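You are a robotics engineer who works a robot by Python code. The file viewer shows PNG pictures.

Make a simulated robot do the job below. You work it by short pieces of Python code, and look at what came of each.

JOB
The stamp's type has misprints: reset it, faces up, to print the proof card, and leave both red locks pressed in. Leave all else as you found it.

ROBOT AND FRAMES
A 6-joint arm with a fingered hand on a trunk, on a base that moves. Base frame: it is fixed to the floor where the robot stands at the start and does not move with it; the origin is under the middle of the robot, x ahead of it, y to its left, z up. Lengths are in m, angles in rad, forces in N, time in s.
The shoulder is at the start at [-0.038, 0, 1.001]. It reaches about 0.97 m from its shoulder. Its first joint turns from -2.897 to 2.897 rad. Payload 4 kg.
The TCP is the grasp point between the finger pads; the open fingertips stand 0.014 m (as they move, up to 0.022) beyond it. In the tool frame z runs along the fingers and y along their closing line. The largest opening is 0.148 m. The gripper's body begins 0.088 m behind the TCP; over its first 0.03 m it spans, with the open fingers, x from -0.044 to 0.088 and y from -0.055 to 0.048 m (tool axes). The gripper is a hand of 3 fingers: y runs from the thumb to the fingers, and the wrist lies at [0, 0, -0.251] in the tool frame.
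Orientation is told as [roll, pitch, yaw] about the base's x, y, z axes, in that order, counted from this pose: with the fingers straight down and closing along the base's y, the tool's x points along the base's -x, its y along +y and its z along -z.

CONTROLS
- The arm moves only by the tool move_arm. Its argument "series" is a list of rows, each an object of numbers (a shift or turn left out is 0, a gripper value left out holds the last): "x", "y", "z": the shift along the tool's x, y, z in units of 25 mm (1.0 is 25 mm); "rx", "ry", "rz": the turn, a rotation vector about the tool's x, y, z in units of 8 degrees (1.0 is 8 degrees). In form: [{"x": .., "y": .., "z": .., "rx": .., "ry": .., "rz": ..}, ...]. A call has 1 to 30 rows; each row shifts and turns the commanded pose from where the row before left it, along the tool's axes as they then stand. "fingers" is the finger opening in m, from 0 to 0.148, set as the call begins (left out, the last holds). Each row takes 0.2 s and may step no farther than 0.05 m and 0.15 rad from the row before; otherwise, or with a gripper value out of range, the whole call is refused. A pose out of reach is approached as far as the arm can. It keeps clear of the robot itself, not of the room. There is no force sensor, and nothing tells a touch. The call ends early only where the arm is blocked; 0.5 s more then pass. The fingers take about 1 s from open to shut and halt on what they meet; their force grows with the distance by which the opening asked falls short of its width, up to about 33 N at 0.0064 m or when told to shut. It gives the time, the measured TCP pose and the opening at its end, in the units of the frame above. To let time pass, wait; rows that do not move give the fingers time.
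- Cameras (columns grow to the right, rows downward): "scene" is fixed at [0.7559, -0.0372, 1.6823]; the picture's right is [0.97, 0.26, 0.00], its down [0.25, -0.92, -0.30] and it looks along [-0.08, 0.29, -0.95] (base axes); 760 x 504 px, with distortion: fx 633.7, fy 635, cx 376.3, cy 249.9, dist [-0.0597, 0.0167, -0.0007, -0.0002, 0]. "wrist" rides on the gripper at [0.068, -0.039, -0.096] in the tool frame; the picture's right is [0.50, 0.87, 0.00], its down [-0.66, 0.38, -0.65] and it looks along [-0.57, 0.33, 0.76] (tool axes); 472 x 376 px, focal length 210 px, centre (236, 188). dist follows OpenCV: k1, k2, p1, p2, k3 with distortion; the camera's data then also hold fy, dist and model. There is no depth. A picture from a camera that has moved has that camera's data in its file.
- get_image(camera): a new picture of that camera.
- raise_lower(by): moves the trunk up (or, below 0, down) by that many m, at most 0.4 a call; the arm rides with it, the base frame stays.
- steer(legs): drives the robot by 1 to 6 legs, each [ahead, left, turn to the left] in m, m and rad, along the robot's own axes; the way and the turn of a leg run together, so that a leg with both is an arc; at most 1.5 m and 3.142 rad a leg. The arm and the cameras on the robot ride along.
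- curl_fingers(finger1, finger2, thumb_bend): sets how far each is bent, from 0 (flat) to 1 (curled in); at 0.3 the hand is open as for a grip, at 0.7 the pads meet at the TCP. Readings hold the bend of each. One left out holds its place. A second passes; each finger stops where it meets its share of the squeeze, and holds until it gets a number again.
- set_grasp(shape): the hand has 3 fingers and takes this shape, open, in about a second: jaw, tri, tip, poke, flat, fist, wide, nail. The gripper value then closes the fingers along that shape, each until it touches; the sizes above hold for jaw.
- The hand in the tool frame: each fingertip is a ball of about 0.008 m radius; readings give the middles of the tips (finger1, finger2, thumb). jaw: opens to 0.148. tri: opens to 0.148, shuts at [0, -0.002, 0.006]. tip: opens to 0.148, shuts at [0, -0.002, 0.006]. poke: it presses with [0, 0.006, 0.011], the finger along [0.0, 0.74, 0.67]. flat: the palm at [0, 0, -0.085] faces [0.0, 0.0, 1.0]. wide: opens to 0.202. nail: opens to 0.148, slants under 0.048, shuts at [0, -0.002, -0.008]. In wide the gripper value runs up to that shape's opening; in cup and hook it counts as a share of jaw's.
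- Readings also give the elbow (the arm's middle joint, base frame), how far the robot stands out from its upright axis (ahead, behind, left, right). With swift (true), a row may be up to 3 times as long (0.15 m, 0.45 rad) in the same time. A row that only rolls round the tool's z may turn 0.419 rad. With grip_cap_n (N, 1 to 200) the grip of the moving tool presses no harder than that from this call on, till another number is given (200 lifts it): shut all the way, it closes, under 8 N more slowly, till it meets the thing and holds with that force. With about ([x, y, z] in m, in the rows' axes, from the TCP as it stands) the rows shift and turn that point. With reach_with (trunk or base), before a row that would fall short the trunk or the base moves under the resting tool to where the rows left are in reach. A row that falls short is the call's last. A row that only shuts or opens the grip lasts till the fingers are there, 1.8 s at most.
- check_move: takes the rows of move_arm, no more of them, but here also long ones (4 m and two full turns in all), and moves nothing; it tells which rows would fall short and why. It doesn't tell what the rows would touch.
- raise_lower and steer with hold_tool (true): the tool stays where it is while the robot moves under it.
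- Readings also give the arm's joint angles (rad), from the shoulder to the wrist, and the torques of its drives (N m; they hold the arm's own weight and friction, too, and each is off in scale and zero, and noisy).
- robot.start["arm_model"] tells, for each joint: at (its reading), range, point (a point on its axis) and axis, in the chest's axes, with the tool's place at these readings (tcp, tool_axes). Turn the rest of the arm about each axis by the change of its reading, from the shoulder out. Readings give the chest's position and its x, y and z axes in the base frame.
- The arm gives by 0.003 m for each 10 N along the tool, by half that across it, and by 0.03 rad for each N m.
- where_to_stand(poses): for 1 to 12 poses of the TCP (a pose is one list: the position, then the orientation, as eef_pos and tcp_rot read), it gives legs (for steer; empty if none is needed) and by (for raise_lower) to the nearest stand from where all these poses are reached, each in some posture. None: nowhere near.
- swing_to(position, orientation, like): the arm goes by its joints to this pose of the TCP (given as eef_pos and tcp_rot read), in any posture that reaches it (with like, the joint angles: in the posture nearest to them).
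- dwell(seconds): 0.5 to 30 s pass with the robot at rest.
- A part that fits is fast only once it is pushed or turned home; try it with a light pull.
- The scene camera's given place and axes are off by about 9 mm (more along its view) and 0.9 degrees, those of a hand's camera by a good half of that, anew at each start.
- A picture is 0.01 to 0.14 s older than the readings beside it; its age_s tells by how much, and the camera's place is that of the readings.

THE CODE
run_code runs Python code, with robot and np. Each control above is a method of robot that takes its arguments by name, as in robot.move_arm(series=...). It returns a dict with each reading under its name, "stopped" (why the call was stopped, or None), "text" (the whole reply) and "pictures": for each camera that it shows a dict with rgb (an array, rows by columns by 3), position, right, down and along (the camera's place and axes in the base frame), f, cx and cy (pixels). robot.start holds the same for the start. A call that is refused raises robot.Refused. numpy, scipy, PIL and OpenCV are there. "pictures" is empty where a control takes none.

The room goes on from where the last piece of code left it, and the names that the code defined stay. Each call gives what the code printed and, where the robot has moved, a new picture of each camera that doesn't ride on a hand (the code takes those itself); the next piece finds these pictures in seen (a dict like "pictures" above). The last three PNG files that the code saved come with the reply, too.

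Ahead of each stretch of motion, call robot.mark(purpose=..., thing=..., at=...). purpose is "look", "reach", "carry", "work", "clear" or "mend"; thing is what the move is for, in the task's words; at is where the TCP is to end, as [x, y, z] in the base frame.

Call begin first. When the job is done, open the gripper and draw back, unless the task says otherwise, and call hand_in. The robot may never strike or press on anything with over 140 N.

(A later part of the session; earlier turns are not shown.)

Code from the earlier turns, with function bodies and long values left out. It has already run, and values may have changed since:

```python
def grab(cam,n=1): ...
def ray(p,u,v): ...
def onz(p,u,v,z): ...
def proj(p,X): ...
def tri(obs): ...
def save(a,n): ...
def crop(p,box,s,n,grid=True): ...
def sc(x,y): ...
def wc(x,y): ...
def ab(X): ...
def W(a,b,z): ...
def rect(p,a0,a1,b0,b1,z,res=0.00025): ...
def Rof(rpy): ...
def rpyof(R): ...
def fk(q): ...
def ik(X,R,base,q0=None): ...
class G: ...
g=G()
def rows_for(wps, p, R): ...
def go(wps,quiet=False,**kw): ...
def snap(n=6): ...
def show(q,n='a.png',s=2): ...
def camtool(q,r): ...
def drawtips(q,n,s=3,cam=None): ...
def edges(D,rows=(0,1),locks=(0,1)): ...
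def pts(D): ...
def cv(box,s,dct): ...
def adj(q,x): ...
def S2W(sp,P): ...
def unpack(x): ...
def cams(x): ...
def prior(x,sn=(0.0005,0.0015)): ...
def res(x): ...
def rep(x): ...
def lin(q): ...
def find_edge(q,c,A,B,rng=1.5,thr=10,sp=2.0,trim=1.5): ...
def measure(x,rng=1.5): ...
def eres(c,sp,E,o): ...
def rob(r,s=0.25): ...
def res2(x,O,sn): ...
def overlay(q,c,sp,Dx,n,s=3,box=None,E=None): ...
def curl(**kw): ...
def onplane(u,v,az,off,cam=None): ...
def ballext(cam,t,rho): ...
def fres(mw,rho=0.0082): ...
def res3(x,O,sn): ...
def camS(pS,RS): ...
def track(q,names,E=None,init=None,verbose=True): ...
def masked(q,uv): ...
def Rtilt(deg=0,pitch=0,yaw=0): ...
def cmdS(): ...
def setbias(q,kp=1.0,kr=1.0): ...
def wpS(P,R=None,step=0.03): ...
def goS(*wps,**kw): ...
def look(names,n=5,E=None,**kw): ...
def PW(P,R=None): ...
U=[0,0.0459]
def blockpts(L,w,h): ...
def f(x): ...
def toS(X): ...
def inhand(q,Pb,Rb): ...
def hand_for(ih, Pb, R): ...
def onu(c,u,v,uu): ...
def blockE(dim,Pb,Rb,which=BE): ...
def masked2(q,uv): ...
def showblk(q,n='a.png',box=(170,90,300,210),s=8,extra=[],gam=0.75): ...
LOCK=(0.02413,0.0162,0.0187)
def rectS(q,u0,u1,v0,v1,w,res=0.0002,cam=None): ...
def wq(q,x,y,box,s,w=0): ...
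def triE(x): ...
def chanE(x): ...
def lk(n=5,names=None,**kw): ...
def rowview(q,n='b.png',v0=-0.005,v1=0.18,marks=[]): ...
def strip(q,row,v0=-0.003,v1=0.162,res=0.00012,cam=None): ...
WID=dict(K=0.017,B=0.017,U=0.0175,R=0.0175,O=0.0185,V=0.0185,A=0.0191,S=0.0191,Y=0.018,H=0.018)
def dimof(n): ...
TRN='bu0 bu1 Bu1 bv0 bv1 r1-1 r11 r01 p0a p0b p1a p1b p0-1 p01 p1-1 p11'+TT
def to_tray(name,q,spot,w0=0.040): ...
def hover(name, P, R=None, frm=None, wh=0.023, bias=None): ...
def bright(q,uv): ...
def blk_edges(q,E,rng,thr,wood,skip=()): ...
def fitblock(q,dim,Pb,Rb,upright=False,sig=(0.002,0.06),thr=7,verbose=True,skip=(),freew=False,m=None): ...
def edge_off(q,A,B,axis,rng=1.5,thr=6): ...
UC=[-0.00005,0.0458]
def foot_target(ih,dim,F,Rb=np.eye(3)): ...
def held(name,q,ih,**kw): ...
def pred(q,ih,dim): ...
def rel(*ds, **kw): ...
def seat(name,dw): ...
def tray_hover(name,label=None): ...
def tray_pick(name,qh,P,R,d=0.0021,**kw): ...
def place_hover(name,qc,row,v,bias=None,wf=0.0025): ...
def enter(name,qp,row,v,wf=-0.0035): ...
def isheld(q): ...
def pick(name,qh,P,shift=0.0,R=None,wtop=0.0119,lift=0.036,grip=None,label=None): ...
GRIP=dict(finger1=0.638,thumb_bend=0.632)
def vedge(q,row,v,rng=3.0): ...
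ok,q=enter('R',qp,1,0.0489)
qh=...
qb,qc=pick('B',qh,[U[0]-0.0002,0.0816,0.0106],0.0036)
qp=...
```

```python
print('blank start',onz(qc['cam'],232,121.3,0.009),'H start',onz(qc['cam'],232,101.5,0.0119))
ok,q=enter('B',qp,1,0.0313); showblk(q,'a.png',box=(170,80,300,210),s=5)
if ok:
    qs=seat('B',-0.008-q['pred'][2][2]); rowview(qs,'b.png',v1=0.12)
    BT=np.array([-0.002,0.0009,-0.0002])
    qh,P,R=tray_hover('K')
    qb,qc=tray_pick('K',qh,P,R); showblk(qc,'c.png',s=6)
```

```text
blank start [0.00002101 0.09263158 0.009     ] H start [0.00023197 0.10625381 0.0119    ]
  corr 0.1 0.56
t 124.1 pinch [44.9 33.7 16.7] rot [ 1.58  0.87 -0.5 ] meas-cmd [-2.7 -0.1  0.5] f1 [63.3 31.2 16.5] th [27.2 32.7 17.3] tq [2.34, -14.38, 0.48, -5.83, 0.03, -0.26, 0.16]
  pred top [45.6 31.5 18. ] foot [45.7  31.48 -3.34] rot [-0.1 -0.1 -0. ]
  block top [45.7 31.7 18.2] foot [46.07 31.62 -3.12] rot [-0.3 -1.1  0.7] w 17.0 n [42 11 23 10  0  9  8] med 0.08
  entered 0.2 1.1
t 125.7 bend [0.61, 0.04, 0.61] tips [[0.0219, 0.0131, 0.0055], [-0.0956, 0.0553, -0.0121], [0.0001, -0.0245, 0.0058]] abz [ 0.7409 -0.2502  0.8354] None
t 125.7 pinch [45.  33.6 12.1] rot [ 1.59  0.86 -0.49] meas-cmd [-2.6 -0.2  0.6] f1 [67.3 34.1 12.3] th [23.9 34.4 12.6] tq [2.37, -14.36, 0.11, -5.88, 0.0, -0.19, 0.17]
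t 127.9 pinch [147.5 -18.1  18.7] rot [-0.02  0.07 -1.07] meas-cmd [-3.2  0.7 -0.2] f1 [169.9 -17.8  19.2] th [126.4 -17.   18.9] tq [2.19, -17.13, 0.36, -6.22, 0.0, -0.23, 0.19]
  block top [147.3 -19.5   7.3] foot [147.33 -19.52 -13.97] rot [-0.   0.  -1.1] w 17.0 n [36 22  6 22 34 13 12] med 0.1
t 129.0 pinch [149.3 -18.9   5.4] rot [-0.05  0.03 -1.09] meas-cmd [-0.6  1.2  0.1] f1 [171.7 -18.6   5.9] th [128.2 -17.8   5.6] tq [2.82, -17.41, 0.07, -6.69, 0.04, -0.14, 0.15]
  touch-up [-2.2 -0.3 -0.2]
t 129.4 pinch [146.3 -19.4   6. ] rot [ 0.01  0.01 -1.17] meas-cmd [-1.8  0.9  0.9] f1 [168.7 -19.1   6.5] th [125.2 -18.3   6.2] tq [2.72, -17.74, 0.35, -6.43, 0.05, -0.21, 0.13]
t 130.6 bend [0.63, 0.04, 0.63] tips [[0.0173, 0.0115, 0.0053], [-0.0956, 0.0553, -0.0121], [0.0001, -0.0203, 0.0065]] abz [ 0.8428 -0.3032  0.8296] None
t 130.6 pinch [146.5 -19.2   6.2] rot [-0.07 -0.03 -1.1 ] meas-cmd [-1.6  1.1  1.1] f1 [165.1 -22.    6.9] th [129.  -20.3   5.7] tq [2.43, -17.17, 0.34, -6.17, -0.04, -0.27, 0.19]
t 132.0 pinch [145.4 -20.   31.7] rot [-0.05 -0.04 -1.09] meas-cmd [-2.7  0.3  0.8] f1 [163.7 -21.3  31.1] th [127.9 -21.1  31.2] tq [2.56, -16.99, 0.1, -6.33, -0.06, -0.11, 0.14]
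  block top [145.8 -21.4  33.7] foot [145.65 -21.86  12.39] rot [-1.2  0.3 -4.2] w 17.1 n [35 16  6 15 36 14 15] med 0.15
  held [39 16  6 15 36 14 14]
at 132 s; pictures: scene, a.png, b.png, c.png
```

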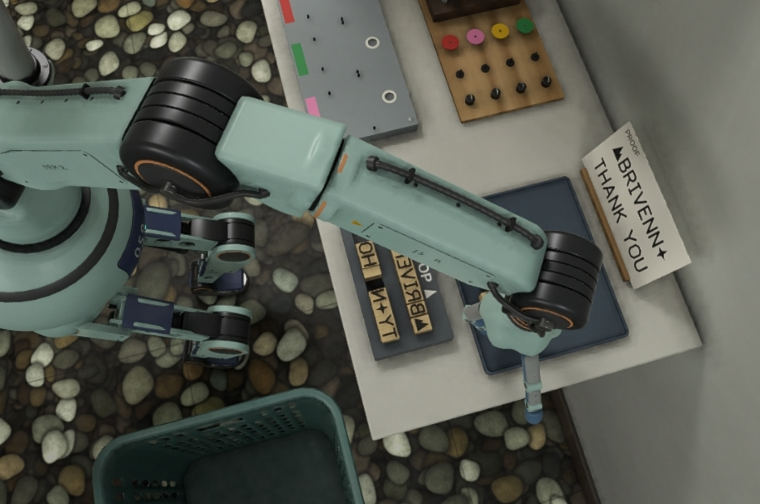

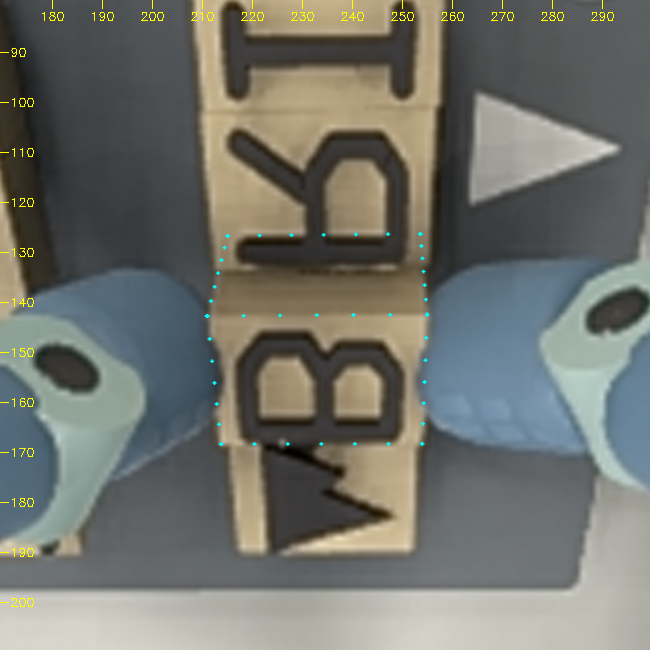

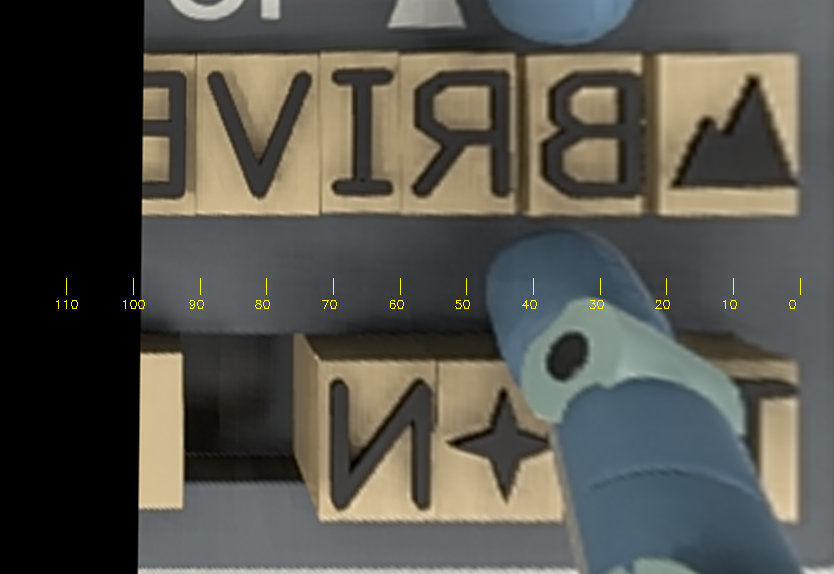

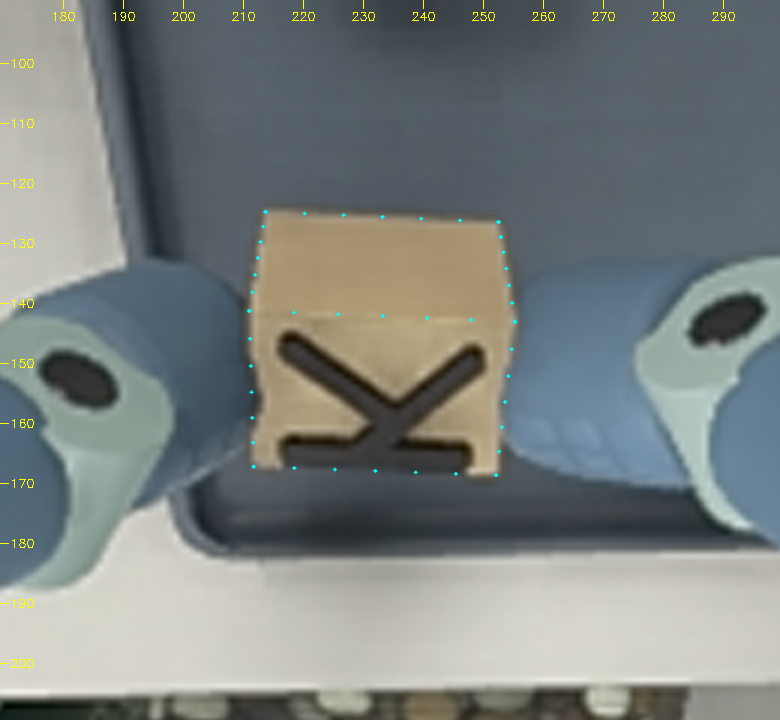

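```python
qp=place_hover('K',qc,0,0.0824,bias=[-0.0024,0.0003,0.0002]); showblk(qp,'a.png',box=(170,80,300,210),s=7)
```

```text
t 134.7 pinch [-1.  83.8 22.1] rot [ 1.01 -0.42  2.99] meas-cmd [-2.9  0.3  0.5] f1 [17.3 83.8 21.6] th [-18.4  81.5  21.4] tq [2.11, -12.77, 0.0, -5.29, -0.02, -0.29, 0.16]
  pred top [-0.6 82.4 24.1] foot [-0.53 82.33  2.76] rot [-0.1 -0.1 -0.1]
  block top [-0.5 82.3 24. ] foot [-0.5  82.34  2.67] rot [ 0.1 -0.1 -0.1] w 17.1 n [42 17  4 14  0 14 14] med 0.15
at 135 s; pictures: scene, a.png
```

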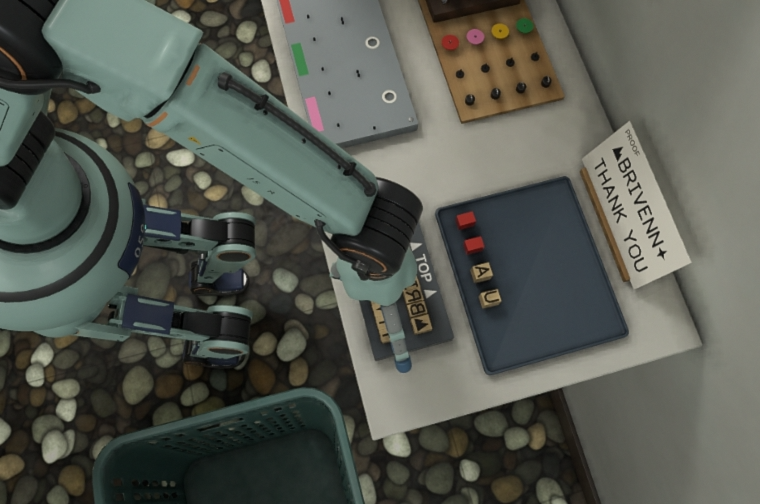

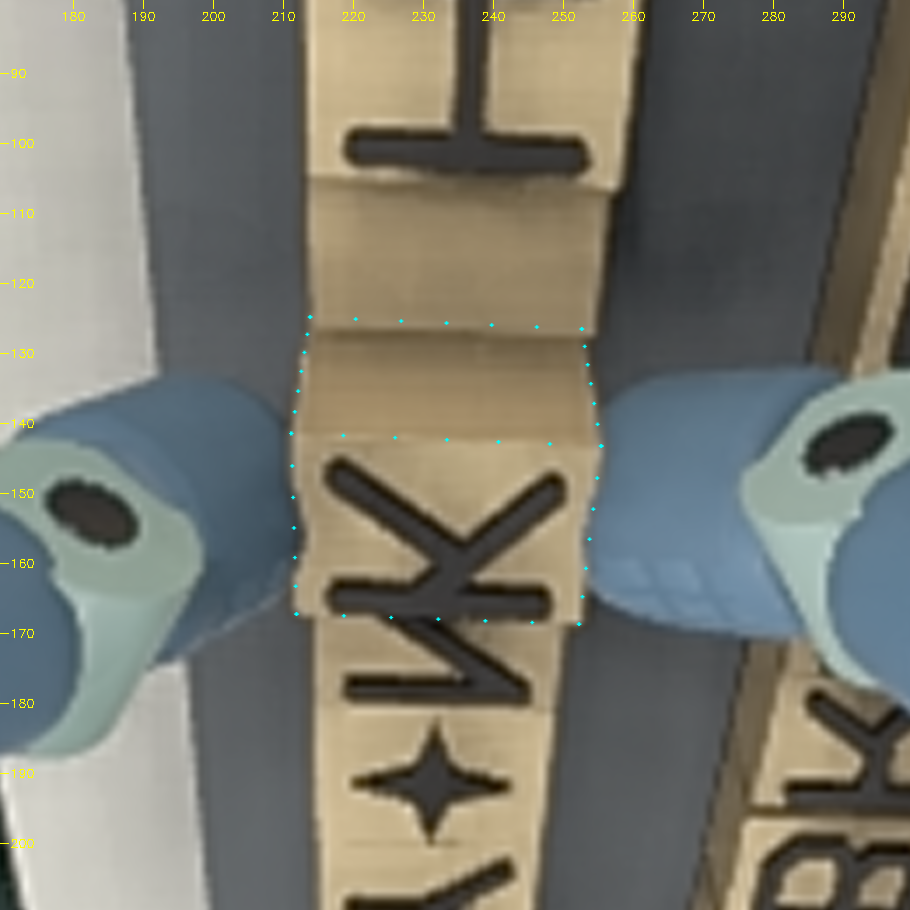

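```python
ok,q=enter('K',qp,0,0.0822); showblk(q,'a.png',box=(170,80,300,210),s=5)
def step_over(label,qs,P):
    robot.mark(purpose='reach',thing=label,at=PW(P)); P=np.array(P,float)
    P0=qs['P']; setbias(qs,0.5,0.5); d=(P-P0)*[1,1,0]; n=d/np.linalg.norm(d)
    goS(([P0[0],P0[1],0.024],qs['RS'],0.007),(P0*[1,1,0]+n*0.008+[0,0,0.028],None,0.01),(P*[1,1,0]-n*0.003+[0,0,0.028],None,0.022),([P[0],P[1],0.023],None,0.005))
    return lk()
if ok:
    qs=seat('K',-0.0075-q['pred'][2][2])
    qh=step_over('type slug H',qs,[U[0],0.116,0.0105]); rowview(qh,'b.png')
```

```text
corr 0.45 -0.05
t 136.0 pinch [-1.2 83.4 15.6] rot [ 1.04 -0.39  2.99] meas-cmd [-3.6 -0.1  0.2] f1 [17.1 83.4 15.1] th [-18.6  81.1  14.9] tq [2.61, -11.82, 0.4, -5.61, 0.01, -0.13, 0.11]
  pred top [-0.8 82.  17.5] foot [-0.77 81.93 -3.76] rot [-0.1 -0.1 -0.1]
  block top [-0.6 82.  17.7] foot [-0.53 82.15 -3.59] rot [ 0.3 -0.2  0.1] w 17.0 n [42 18  4 18  0 15  9] med 0.16
  entered 0.2 0.3
t 137.4 bend [0.61, 0.04, 0.61] tips [[0.0218, 0.0129, 0.0056], [-0.0956, 0.0553, -0.0121], [0.0003, -0.0255, 0.0056]] abz [ 0.6969 -0.1997  0.8366] None
t 137.4 pinch [-0.4 83.9 12.8] rot [ 1.04 -0.39  2.95] meas-cmd [-2.8  0.4  1.2] f1 [21.6 85.8 13.4] th [-22.4  84.1  13.1] tq [2.35, -12.01, 0.19, -5.45, 0.04, -0.19, 0.16]
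t 139.1 pinch [ -0.1 116.6  23.5] rot [ 0.22 -0.02 -0.04] meas-cmd [-2.7  1.   1.2] f1 [ 22.1 117.4  23.9] th [-21.9 118.   23.9] tq [1.88, -11.31, 0.2, -5.51, -0.07, -0.3, 0.21]
at 139 s; pictures: scene, a.png, b.png
```

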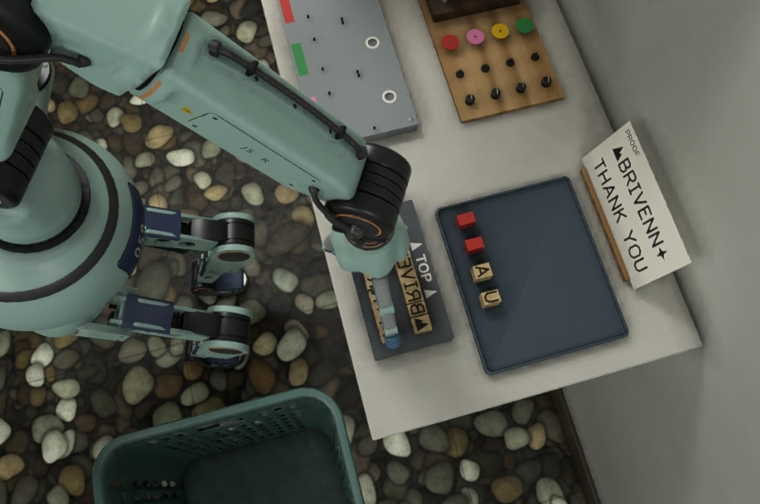

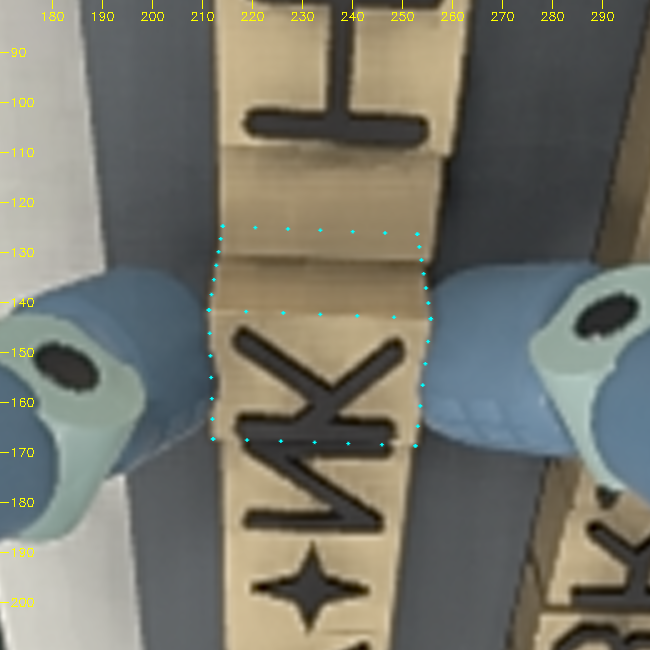

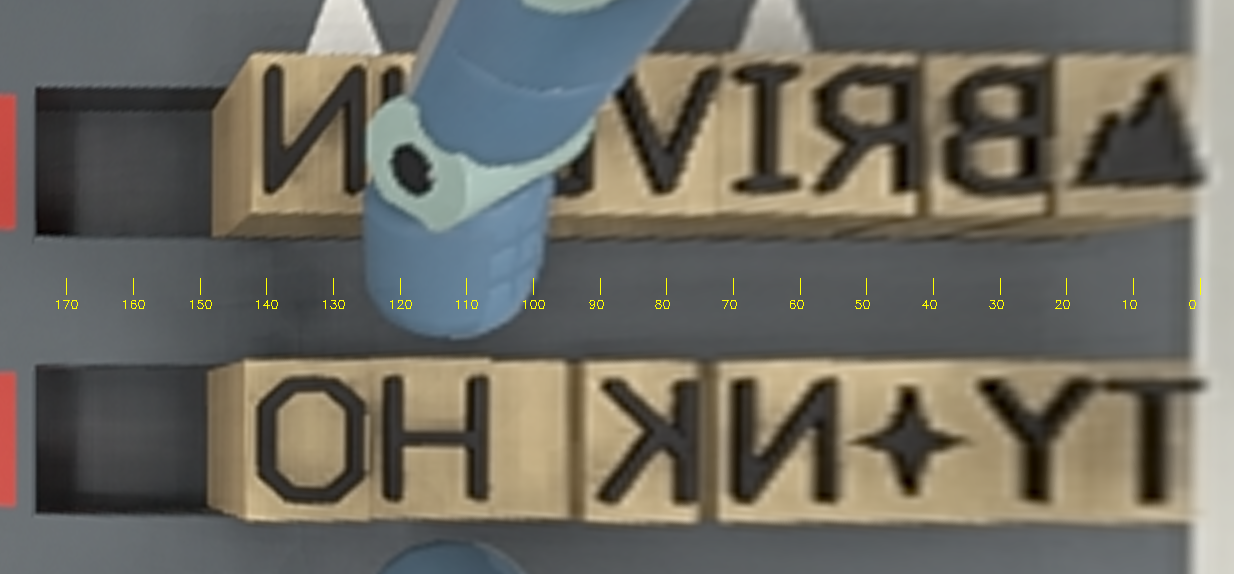

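```python
qb,qc=pick('H',qh,[U[0]-0.0001,0.1160,0.0105],0.0038)
showblk(qc,'a.png',box=(170,80,300,210),s=6)
if qc['ok']:
    print('O start',onz(qc['cam'],232,121,0.0119))
    qd=to_tray('H',qc,(0.15,-0.018))
    qh=hover('type slug Y',[U[0],0.0272,0.0104],bias=[-0.0028,0.0005,0.0005]); rowview(qh,'b.png',v1=0.12)
```

```text
t 140.2 pinch [ -0.8 115.2   9.8] rot [-0.2   0.09 -0.02] meas-cmd [-3.4 -0.1  0.2] f1 [ 20.1 114.8   9.8] th [-22.7 116.5  10.3] tq [1.96, -11.47, 0.47, -5.08, 0.03, -0.28, 0.13]
t 141.5 bend [0.63, 0.04, 0.62] tips [[0.0191, 0.0099, 0.0052], [-0.0956, 0.0553, -0.0121], [0.0, -0.0225, 0.0052]] abz [ 0.6969 -0.1675  0.834 ] None
t 141.5 pinch [ -0.4 115.3  10. ] rot [-0.18  0.04 -0.04] meas-cmd [-2.9 -0.1  0.4] f1 [ 17.8 115.2  10.8] th [-19.8 114.8  10.8] tq [2.14, -10.74, 0.43, -4.85, -0.14, -0.09, 0.17]
t 143.7 pinch [  0.5 119.9  35.8] rot [-0.26  0.16 -0.05] meas-cmd [-2.  -0.2  0.7] f1 [ 18.7 119.8  36.5] th [-18.9 119.5  36.6] tq [2.22, -10.9, 0.06, -5.6, 0.0, -0.12, 0.15]
  block top [  1.5 118.2  37.6] foot [ -0.05 118.07  16.33] rot [-0.4  4.2  0.4] w 18.1 n [20 12  6 15 37 15 15] med 0.08
  held [19 12  6 15 37 15 15]
O start [0.00035588 0.12759422 0.0119    ]
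t 146.9 bend [0.61, 0.04, 0.61] tips [[0.0222, 0.0127, 0.0063], [-0.0956, 0.0553, -0.0121], [-0.0001, -0.0243, 0.0056]] abz [ 0.8453 -0.3017  0.8309] None
t 146.9 pinch [149.4 -17.    6.8] rot [-0.28 -4.04 -0.54] meas-cmd [-1.7  0.2  0.9] f1 [171.5 -16.    8.1] th [128.4 -16.4   5.8] tq [2.72, -17.14, 0.1, -6.51, 0.0, -0.25, 0.18]
  block top [149.9 -17.6   8.2] foot [149.95 -17.63 -13.09] rot [-0.   0.  -0.5] w 18.1 n [42 25  7 25 37 15 15] med 0.14
t 149.2 pinch [ 0.3 26.9 22.3] rot [-0.3  -0.06  0.09] meas-cmd [-2.5  0.2 -0.2] f1 [21.9 27.2 22.4] th [-20.8  27.3  22.7] tq [2.35, -12.74, 0.06, -5.88, -0.06, -0.17, 0.18]
at 149 s; pictures: scene, a.png, b.png
```

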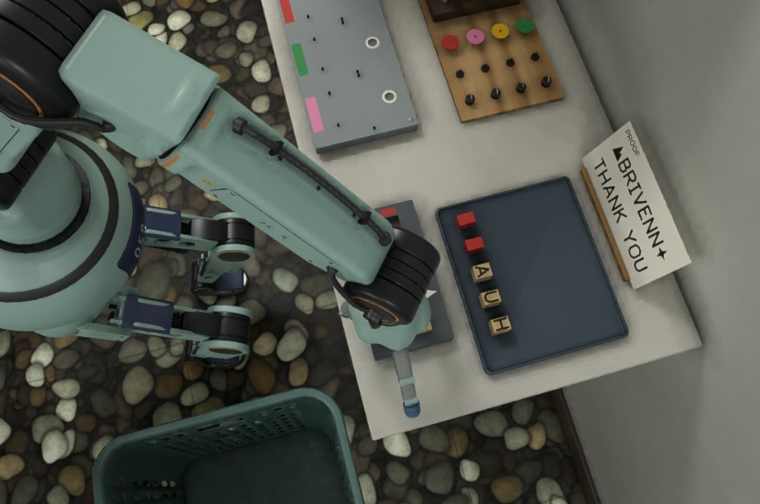

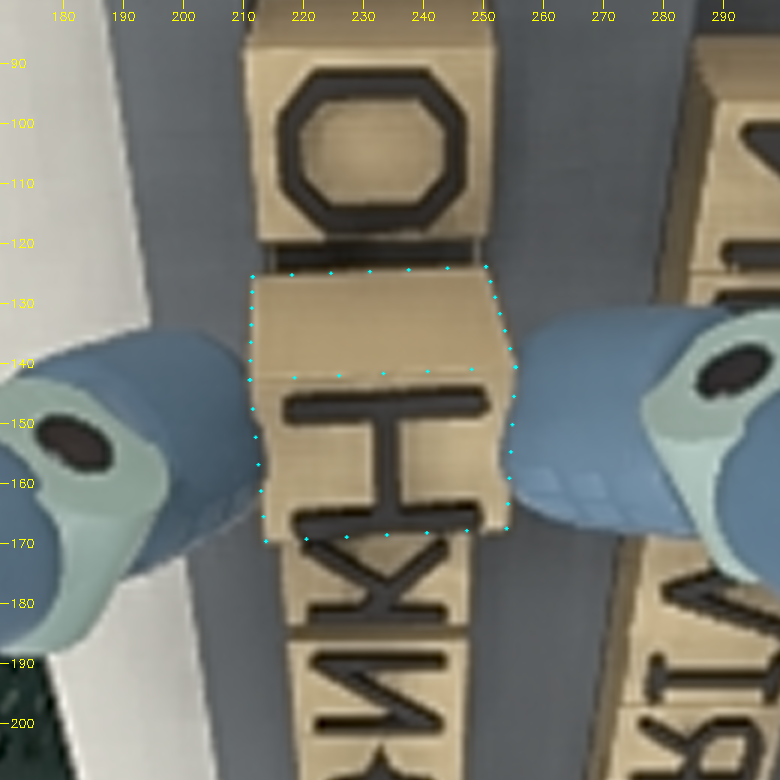

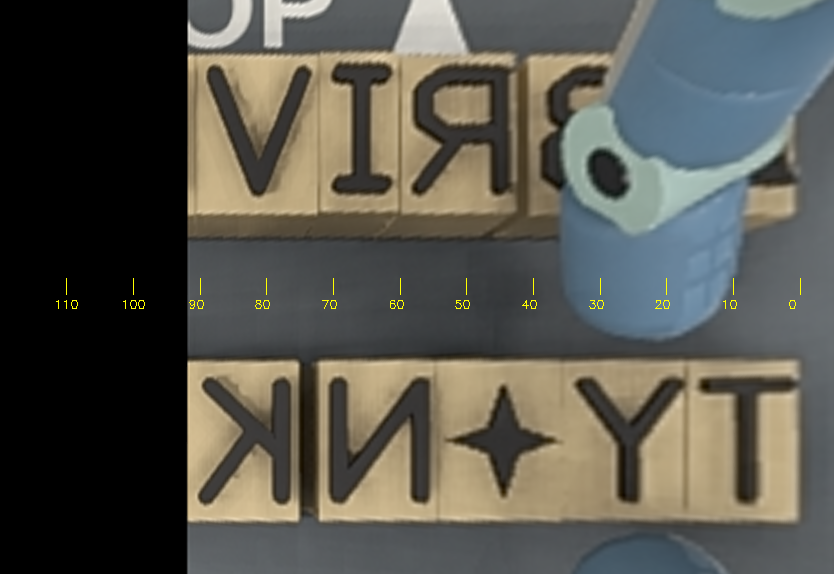

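```python
print('O start',onz(qc['cam'],232,119.7,0.0119))
qb,qc=pick('Y',qh,[U[0]+0.0001,0.0272,0.0107],0.0035)
showblk(qc,'a.png',box=(170,20,300,210),s=6)
if qc['ok']:
    qp=place_hover('Y',qc,0,0.1175,bias=[-0.0026,0.0003,0.0005]); showblk(qp,'b.png',box=(170,80,300,210),s=7)
```

```text
O start [0.00036967 0.12845164 0.0119    ]
t 150.1 pinch [ 0.4 26.9 11.2] rot [-0.23 -0.24  0.1 ] meas-cmd [-2.4  0.1  0.6] f1 [22.  27.2 11.4] th [-20.7  27.3  11.5] tq [2.56, -13.56, 0.19, -5.71, -0.04, -0.27, 0.16]
t 151.4 bend [0.63, 0.04, 0.62] tips [[0.018, 0.0115, 0.0061], [-0.0956, 0.0553, -0.0121], [0.0002, -0.0211, 0.0055]] abz [ 0.6971 -0.2568  0.8358] None
t 151.4 pinch [ 0.3 27.  11.4] rot [-0.31 -0.26  0.08] meas-cmd [-2.5  0.2  0.8] f1 [19.3 25.2 11.4] th [-17.8  26.   11.8] tq [2.23, -12.69, 0.32, -5.86, 0.02, -0.32, 0.18]
t 153.3 pinch [ 0.3 31.2 36.2] rot [-0.35 -0.01  0.07] meas-cmd [-2.5 -0.1  0.4] f1 [19.3 30.1 36.5] th [-17.8  30.2  36.7] tq [2.46, -12.47, 0.36, -6.03, 0.0, -0.14, 0.15]
  block top [ 0.9 29.2 34.9] foot [-0.8  29.24 13.64] rot [ 0.1  4.5 -1.3] w 18.2 n [41 11  8 13 36 13 15] med 0.12
  held [41 11  3 13 36 14 15]
t 155.5 pinch [ -1.1 119.   24.8] rot [-0.19 -4.63  1.12] meas-cmd [-2.9 -0.2  0.2] f1 [ 17.8 118.2  26.6] th [-19.1 117.7  23.8] tq [1.92, -11.06, 0.4, -5.07, 0.03, -0.32, 0.16]
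  pred top [ -0.4 117.   23.5] foot [ -0.32 117.08   2.18] rot [ 0.3 -0.1 -0.2]
  block top [ -0.3 117.4  25.1] foot [ -0.09 115.75   3.9 ] rot [-4.4 -0.7  0.4] w 18.3 n [41 11 30 16  0 12 13] med 0.12
at 156 s; pictures: scene, a.png, b.png
```

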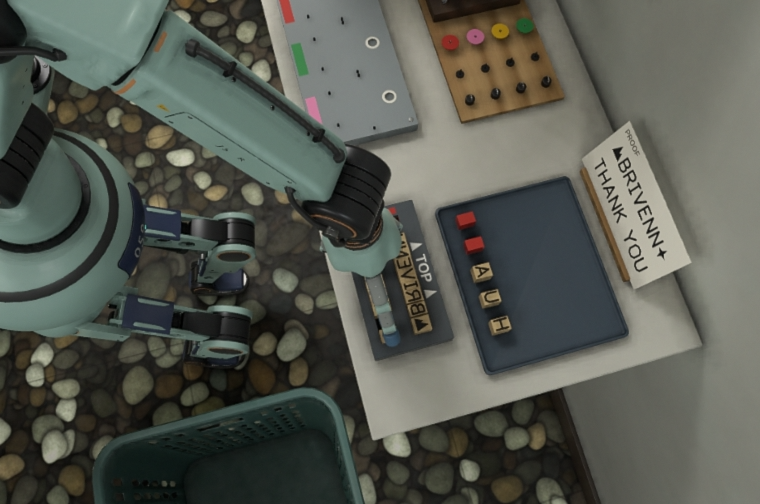

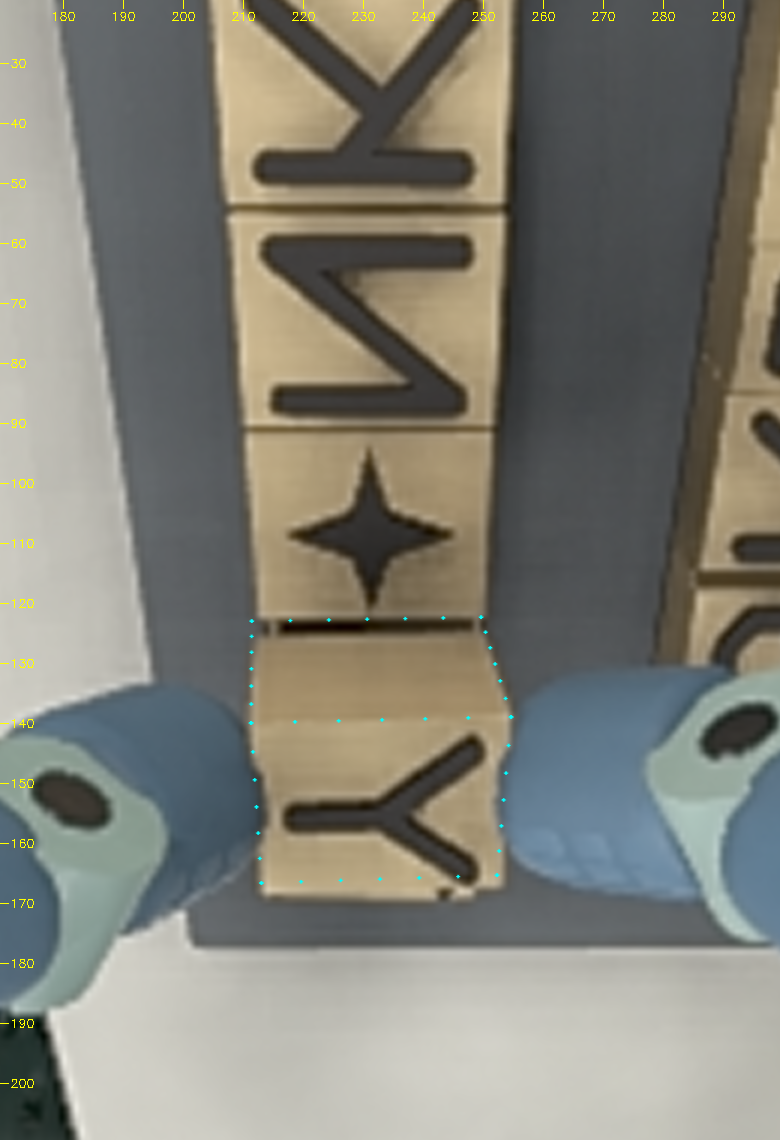

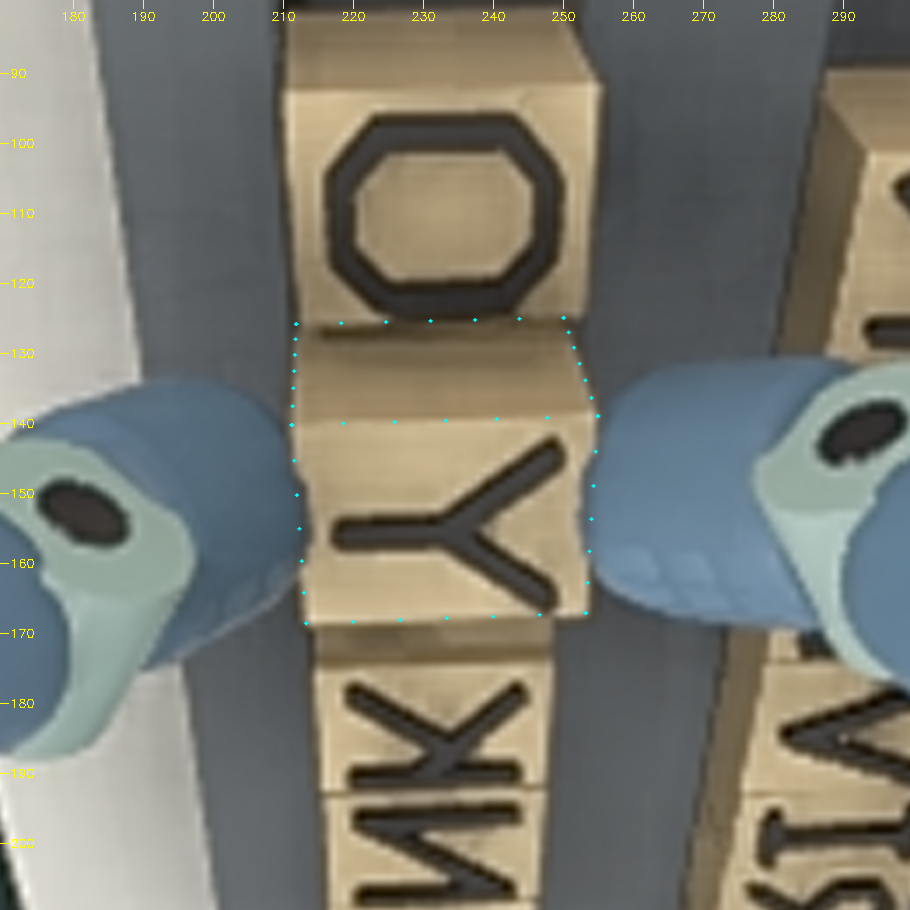

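```python
m=dict(bn0=(211.8,125.5),bn1=(250,124.7),tn0=(211,140),tn1=(254.7,139),tf0=(213,168.5),tf1=(253.3,167.3))
fitblock(qc,dimof('Y'),qc['blk'][1],qc['blk'][2],m=m); showblk(qc,'b.png',s=6)
g.ih=inhand(qc,*qc['blk'][1:]); qp['pred']=pred(qp,g.ih,dimof('Y')); held('Y',qp,g.ih,skip=('bn0bn1',))
```

```text
block top [ 1.  29.6 36.5] foot [-0.44 27.93 15.35] rot [-4.6  4.  -0.3] w 18.3 n [41  9 16 15 36 12 12] med 0.08
  pred top [ -0.3 117.4  25.1] foot [ -0.08 115.77   3.91] rot [-4.4 -0.7  0.6]
  block top [ -0.4 117.6  25.5] foot [ -0.06 115.63   4.27] rot [-5.4 -0.8  0.4] w 18.2 n [41 10 31 15  0 11 12] med 0.11
at 156 s; pictures: b.png
```

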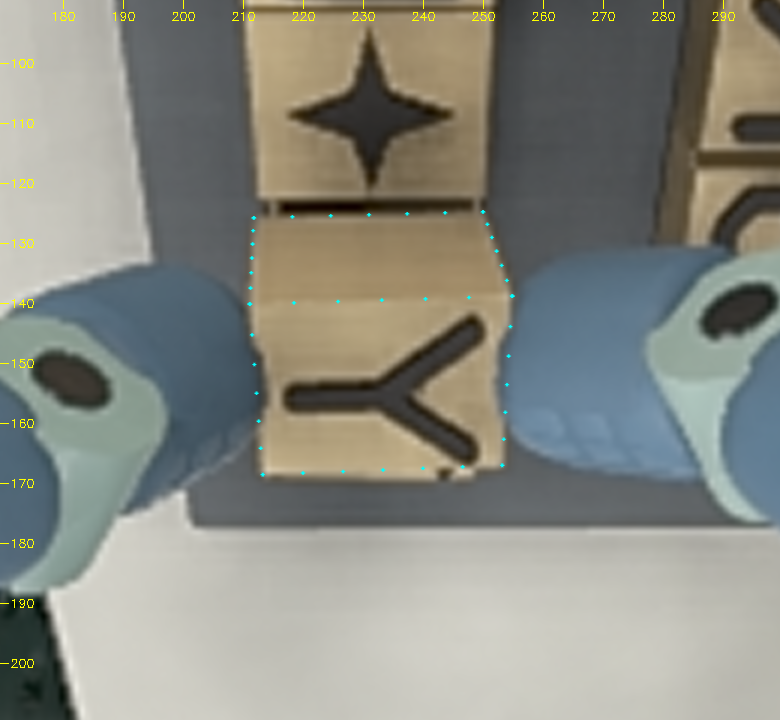

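```python
print('star start',onz(qc['cam'],232,122.7,0.0119),'N start',onz(qc['cam'],232,91,0.0119))
def pick(name,qh,P,shift=0.0,R=None,wtop=0.0119,lift=0.036,grip=None,label=None):
    P=np.array(P,float); ontray=P[0]>0.1; nm=TRN if ontray else None
    setbias(qh,1.0 if ontray else 0.5,0.7)
    goS((P,R,0.006))
    if not ontray:
        qa=lk(3,names=nm); e=P-qa['P']
        if abs(e[0])>0.0012 or abs(e[1])>0.002 or abs(e[2])>0.0011:
            print('  touch-up',np.round(e*1000,1)); g.bp=g.bp-0.8*e; goS((P,R,0.006)); qa=lk(3,names=nm)
    curl(**(grip or GRIP))
    qb=lk(names=nm)
    robot.mark(purpose='carry',thing=label or 'type slug '+name,at=PW([P[0],P[1]+shift,lift],R))
    wps=[]
    if shift: wps+=[(P+[0,0.0013,0.0015],R,0.003),(P+[0,shift+0.0013,0.002],R,0.0018)]
    v=P[1]+(shift+0.001 if shift else 0)
    wps+=[([P[0],v,P[2]+0.012],R,0.005),([P[0],v,lift],R,0.008)]
    goS(*wps)
    q=lk(names=nm)
    try:
        fitblock(q,dimof(name) if name in WID else LOCK,q['P']+[0.0005,-0.0018,0.0013 if not ontray else 0.002],np.eye(3)); q['ok']=isheld(q)
    except Exception as ex: print('fit failed',ex); q['ok']=False
    return qb,q
ok,q=enter('Y',qp,0,0.1168); showblk(q,'a.png',box=(170,80,300,210),s=5)
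if ok:
    qs=seat('Y',-0.0078-q['pred'][2][2]); rowview(qs,'b.png')
    qh,P,R=tray_hover('H')
    qb,qc=tray_pick('H',qh,P,R); showblk(qc,'c.png',s=6)
```

```text
star start [0.0001927 0.0375193 0.0119   ] N start [0.00046145 0.05679969 0.0119    ]
  corr 0.03 0.62
t 156.8 pinch [ -0.4 119.6  17.6] rot [-0.17 -4.6   1.12] meas-cmd [-2.3 -0.3  0.4] f1 [ 18.5 118.8  19.4] th [-18.5 118.2  16.6] tq [2.09, -11.23, 0.16, -5.49, 0.06, -0.42, 0.15]
  pred top [  0.3 118.   17.9] foot [  0.57 116.34  -3.29] rot [-4.4 -0.7  0.6]
  block top [  0.2 118.1  18.1] foot [ -0.12 116.05  -3.09] rot [-5.6  1.  -0.3] w 18.1 n [41 11 34 13  0 12 11] med 0.13
  entered 0.2 1.8
t 158.4 bend [0.61, 0.04, 0.61] tips [[0.0215, 0.0127, 0.0053], [-0.0956, 0.0553, -0.0121], [0.0006, -0.0256, 0.0067]] abz [ 0.6955 -0.1633  0.8376] None
t 158.4 pinch [ -0.4 119.4  13.7] rot [-0.18 -4.61  1.11] meas-cmd [-2.3 -0.4  1. ] f1 [ 21.3 120.4  16.1] th [-22.1 120.6  11.2] tq [1.87, -11.32, 0.38, -5.51, 0.02, -0.28, 0.15]
t 161.1 pinch [149.1 -18.   18.1] rot [-0.06  0.12 -0.47] meas-cmd [-3.1 -0.7 -0.8] f1 [170.9 -17.6  18.8] th [127.3 -16.2  17.5] tq [2.38, -18.03, 0.12, -6.37, -0.02, -0.25, 0.18]
  block top [149.3 -17.8   7.8] foot [149.29 -17.77 -13.54] rot [ 0.   0.  -0.2] w 18.1 n [35 24  6 24 34 13 12] med 0.14
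t 163.3 bend [0.63, 0.04, 0.63] tips [[0.0171, 0.0097, 0.0069], [-0.0956, 0.0553, -0.0121], [-0.0002, -0.0223, 0.0067]] abz [ 0.8463 -0.3007  0.8295] None
t 163.3 pinch [149.2 -17.1   6. ] rot [-0.11  0.04 -0.54] meas-cmd [-3.  -0.3 -0.4] f1 [166.2 -19.    5.1] th [129.8 -17.6   5.4] tq [2.83, -17.39, 0.29, -6.17, 0.01, -0.27, 0.15]
t 164.8 pinch [149.7 -17.3  31.7] rot [-0.18 -0.09 -0.44] meas-cmd [-2.5 -0.5 -0. ] f1 [166.7 -19.2  30.9] th [131.6 -18.3  31.8] tq [2.47, -17.26, 0.26, -6.8, -0.02, -0.14, 0.19]
  block top [149.8 -19.5  33.6] foot [149.86 -19.42  12.27] rot [ 0.1 -0.3 -0.5] w 18.1 n [11 13  6 14 37 15 15] med 0.04
  held [11 13  6 14 37 15 15]
at 165 s; pictures: scene, a.png, b.png, c.png
```

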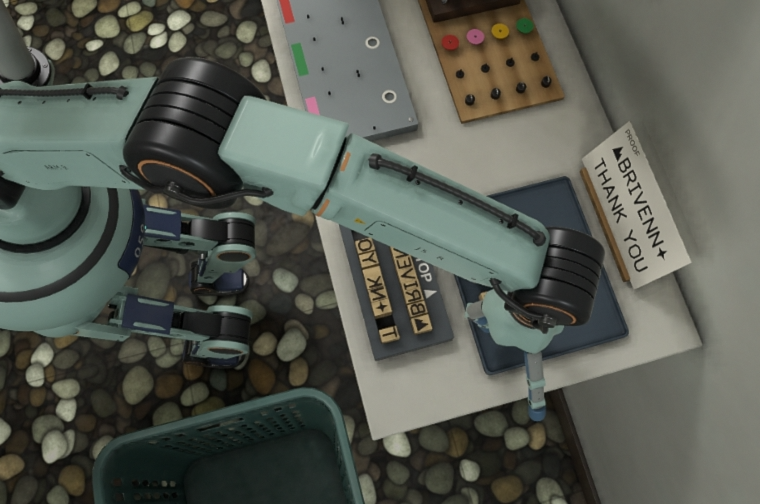

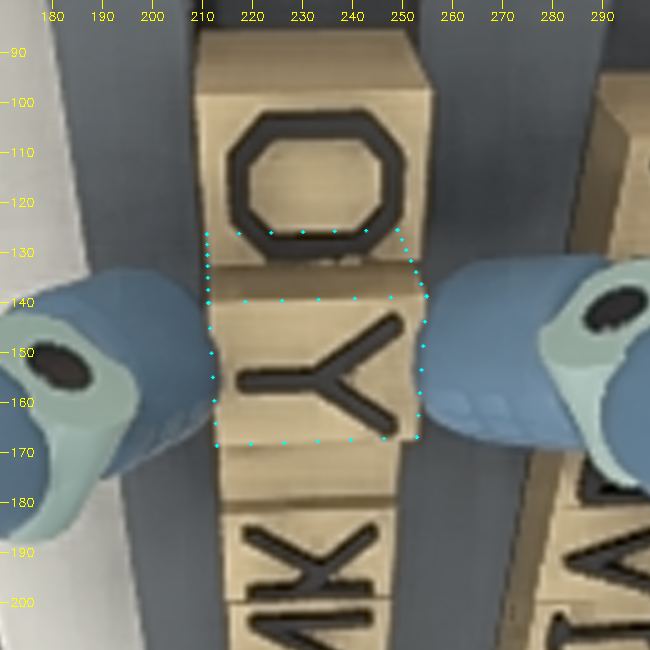

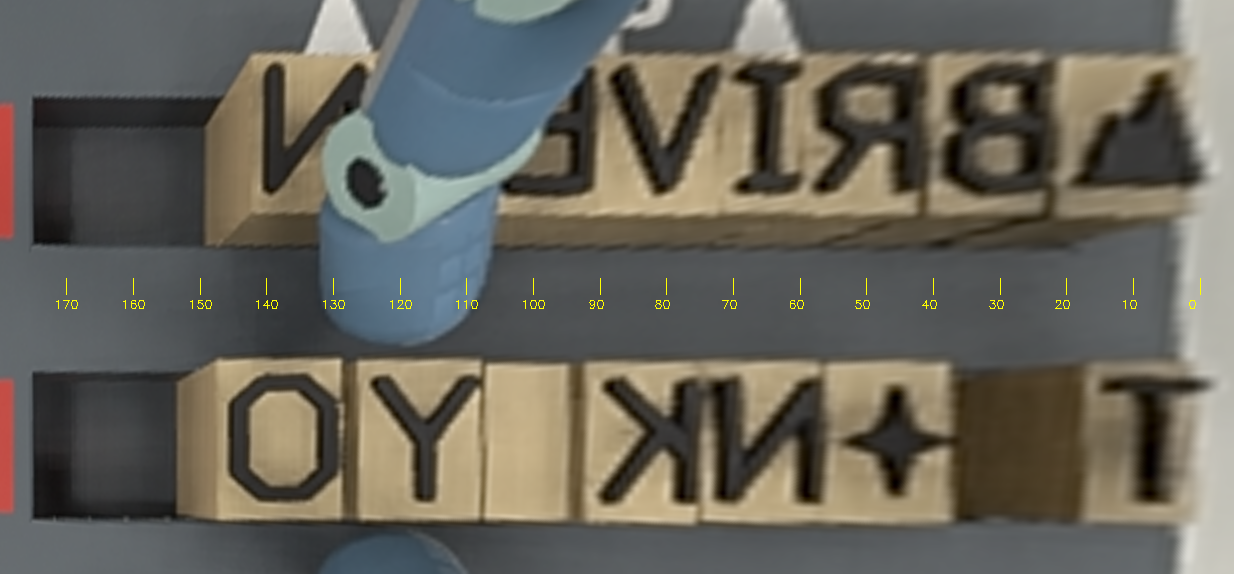

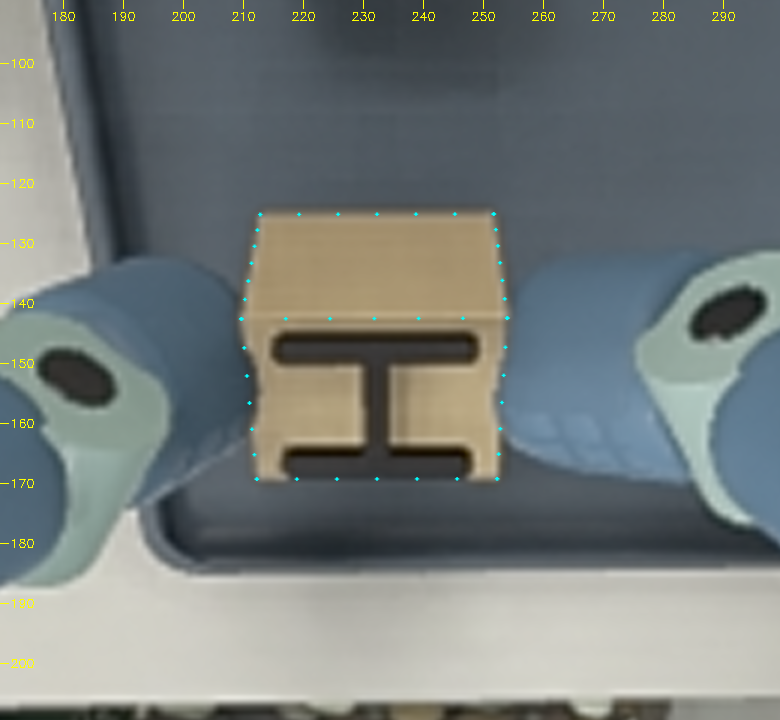

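```python
def place_high(name,qc,row,v,bias=None,wf=0.015,label=None,du=0):
    dim=qc['blk'][0]; ih=inhand(qc,*qc['blk'][1:]); g.ih=ih
    T,Rh=foot_target(ih,dim,[UC[row]+du,v,wf]); P0=qc['P']
    robot.mark(purpose='carry',thing=label or 'type slug '+name,at=PW(T-[0,0,wf+0.008],Rh))
    if bias is not None: g.bp=np.array(bias)
    dirn=(T-P0)*[1,1,0]; L=np.linalg.norm(dirn); dirn/=L; H=T[2]-wf
    a=P0+dirn*min(0.008,L/4); a[2]=H+0.020; b=T-dirn*min(0.012,L/4); b[2]=H+max(0.022,wf+0.006); c=T+[0,0,0.003]
    goS((a,qc['RS'],0.02),(b,Rh,0.03),(c,Rh,0.02),(T,Rh,0.003))
    q=lk(8); q['pred']=pred(q,ih,dim); held(name,q,ih,skip=('bn0bn1',)); return q
def lower_in(name,qp,row,v,wf=0.0025):
    F=qp['pred'][2]; dim=qp['blk'][0]
    du,dv=(UC[row]-F[0])*0.8,(v-F[1])*0.8
    rel(([du,dv,-0.001],0.003),([0,0,wf-F[2]+0.001],0.004))
    q=lk(8); q['pred']=pred(q,g.ih,dim); held(name,q,g.ih,skip=('bn0bn1',)); return q
qp0=place_high('H',qc,0,0.0273,bias=[-0.0025,0.0001,0.0004]); showblk(qp0,'a.png',box=(170,80,300,210),s=6)
qp=lower_in('H',qp0,0,0.0273); showblk(qp,'b.png',box=(170,80,300,210),s=6)
```

```text
t 166.7 pinch [-0.7 28.8 33.8] rot [-0.17  0.01  0.08] meas-cmd [-3.  -0.6 -0.2] f1 [16.4 27.  33. ] th [-18.8  27.5  34. ] tq [2.05, -12.42, 0.15, -5.87, -0.09, -0.11, 0.15]
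  pred top [-0.6 26.6 35.7] foot [-0.51 26.64 14.37] rot [ 0.1 -0.2  0. ]
  block top [-0.6 26.6 35.7] foot [-0.41 26.5  14.4 ] rot [-0.4 -0.5  0.2] w 18.1 n [30 14  6 14  0 15 15] med 0.08
t 167.8 pinch [-0.  30.5 22.6] rot [-0.3   0.2   0.11] meas-cmd [-2.8  0.6  0.4] f1 [17.  28.7 21.7] th [-18.2  29.2  22.8] tq [2.35, -12.98, 0.3, -5.56, -0.03, -0.27, 0.18]
  pred top [ 0.  28.3 24.4] foot [ 0.04 28.28  3.13] rot [-0.   0.   0.1]
  block top [ 0.  28.7 24.4] foot [ 0.19 27.5   3.16] rot [-3.1 -0.5  0.3] w 18.2 n [42 15  6 14  0 12 13] med 0.1
at 168 s; pictures: scene, a.png, b.png
```

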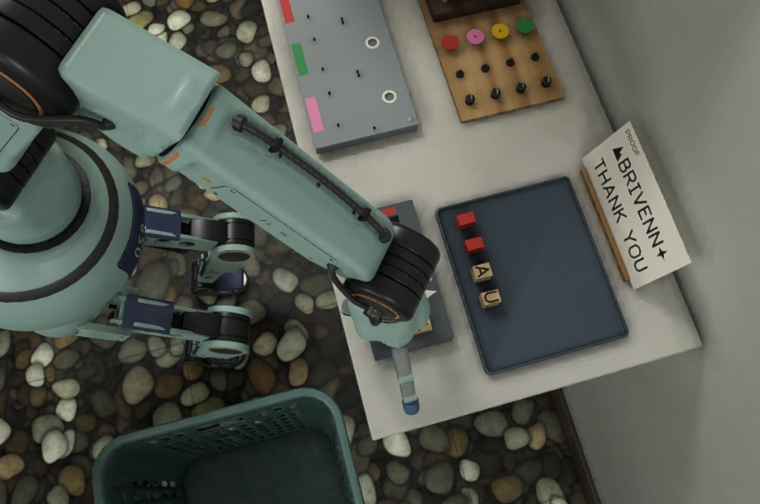

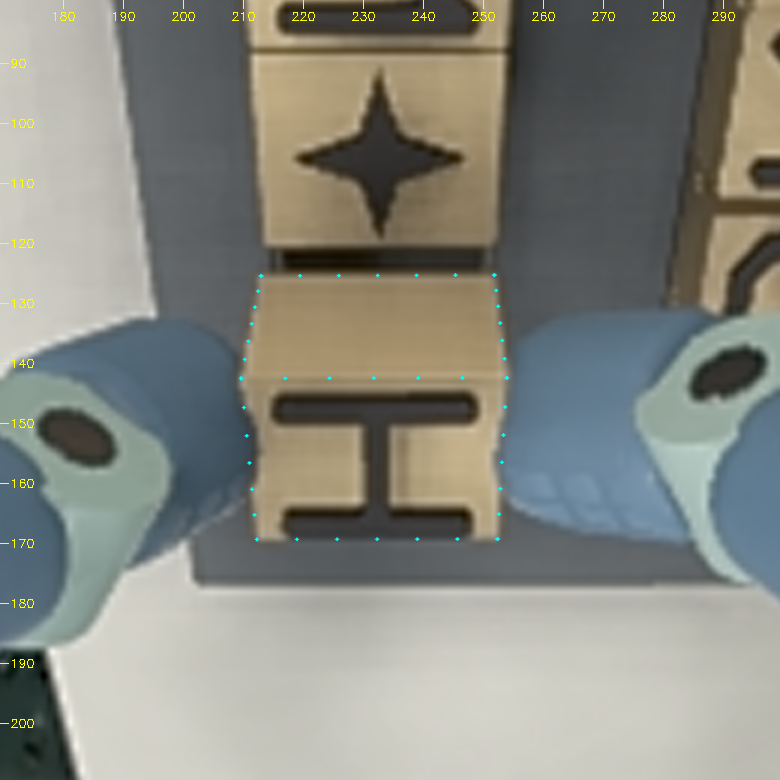

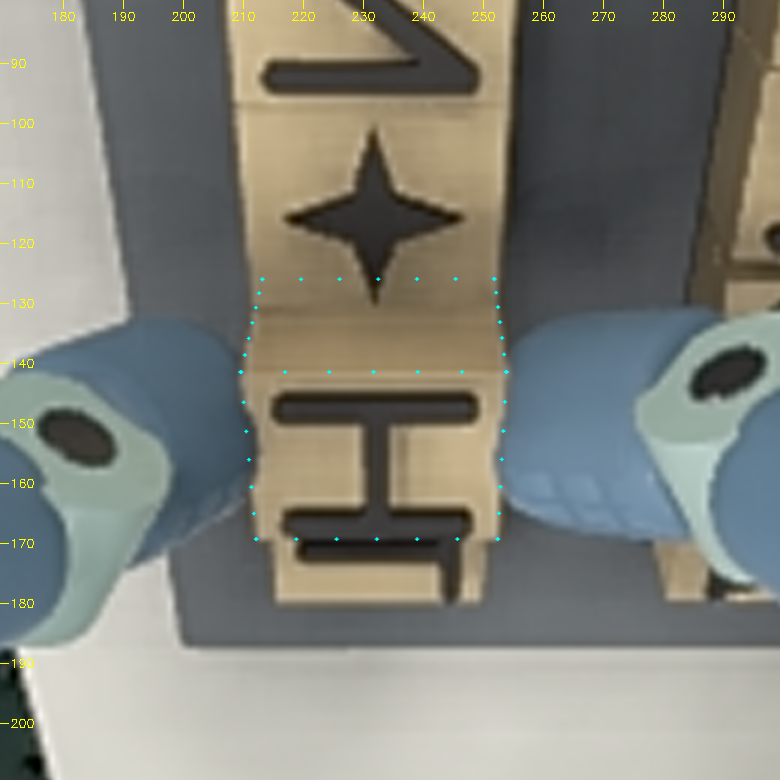

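```python
ok,q=enter('H',qp,0,0.0275); showblk(q,'a.png',box=(170,80,300,210),s=5)
if ok:
    qs=seat('H',-0.0075-q['pred'][2][2])
    qh=step_over('type slug star',qs,[U[0],0.0482,0.0105]); rowview(qh,'b.png',v1=0.12)
```

```text
corr -0.11 -0.73
t 168.9 pinch [-0.1 29.1 16.3] rot [-0.26  0.15  0.09] meas-cmd [-2.8 -0.   0.7] f1 [16.9 27.4 15.3] th [-18.2  27.9  16.4] tq [2.62, -12.72, 0.05, -5.79, 0.01, -0.27, 0.12]
  pred top [-0.  27.  18.1] foot [-0.03 26.99 -3.23] rot [ 0. -0.  0.]
  block top [-0.2 27.5 18. ] foot [ 0.78 27.14 -3.29] rot [-0.9 -2.5  0.5] w 18.1 n [42 16  3 12  0  6 13] med 0.18
  entered -0.1 2.5
t 170.6 bend [0.61, 0.04, 0.61] tips [[0.0217, 0.0139, 0.0058], [-0.0956, 0.0553, -0.0121], [-0.0008, -0.0255, 0.0061]] abz [ 0.696  -0.2546  0.8356] None
t 170.6 pinch [-0.4 28.5 12.2] rot [-0.28  0.11  0.14] meas-cmd [-3.  -0.7  0.9] f1 [22.6 28.7 12.4] th [-22.8  28.8  12.2] tq [2.47, -13.07, 0.12, -5.74, -0.03, -0.17, 0.14]
t 172.1 pinch [ 0.5 47.1 22.5] rot [-0.15  0.1   0.14] meas-cmd [-2.2 -1.4  0.2] f1 [23.5 47.3 22.7] th [-21.9  47.4  22.5] tq [2.5, -12.56, 0.04, -5.58, 0.01, -0.23, 0.17]
at 172 s; pictures: scene, a.png, b.png
```

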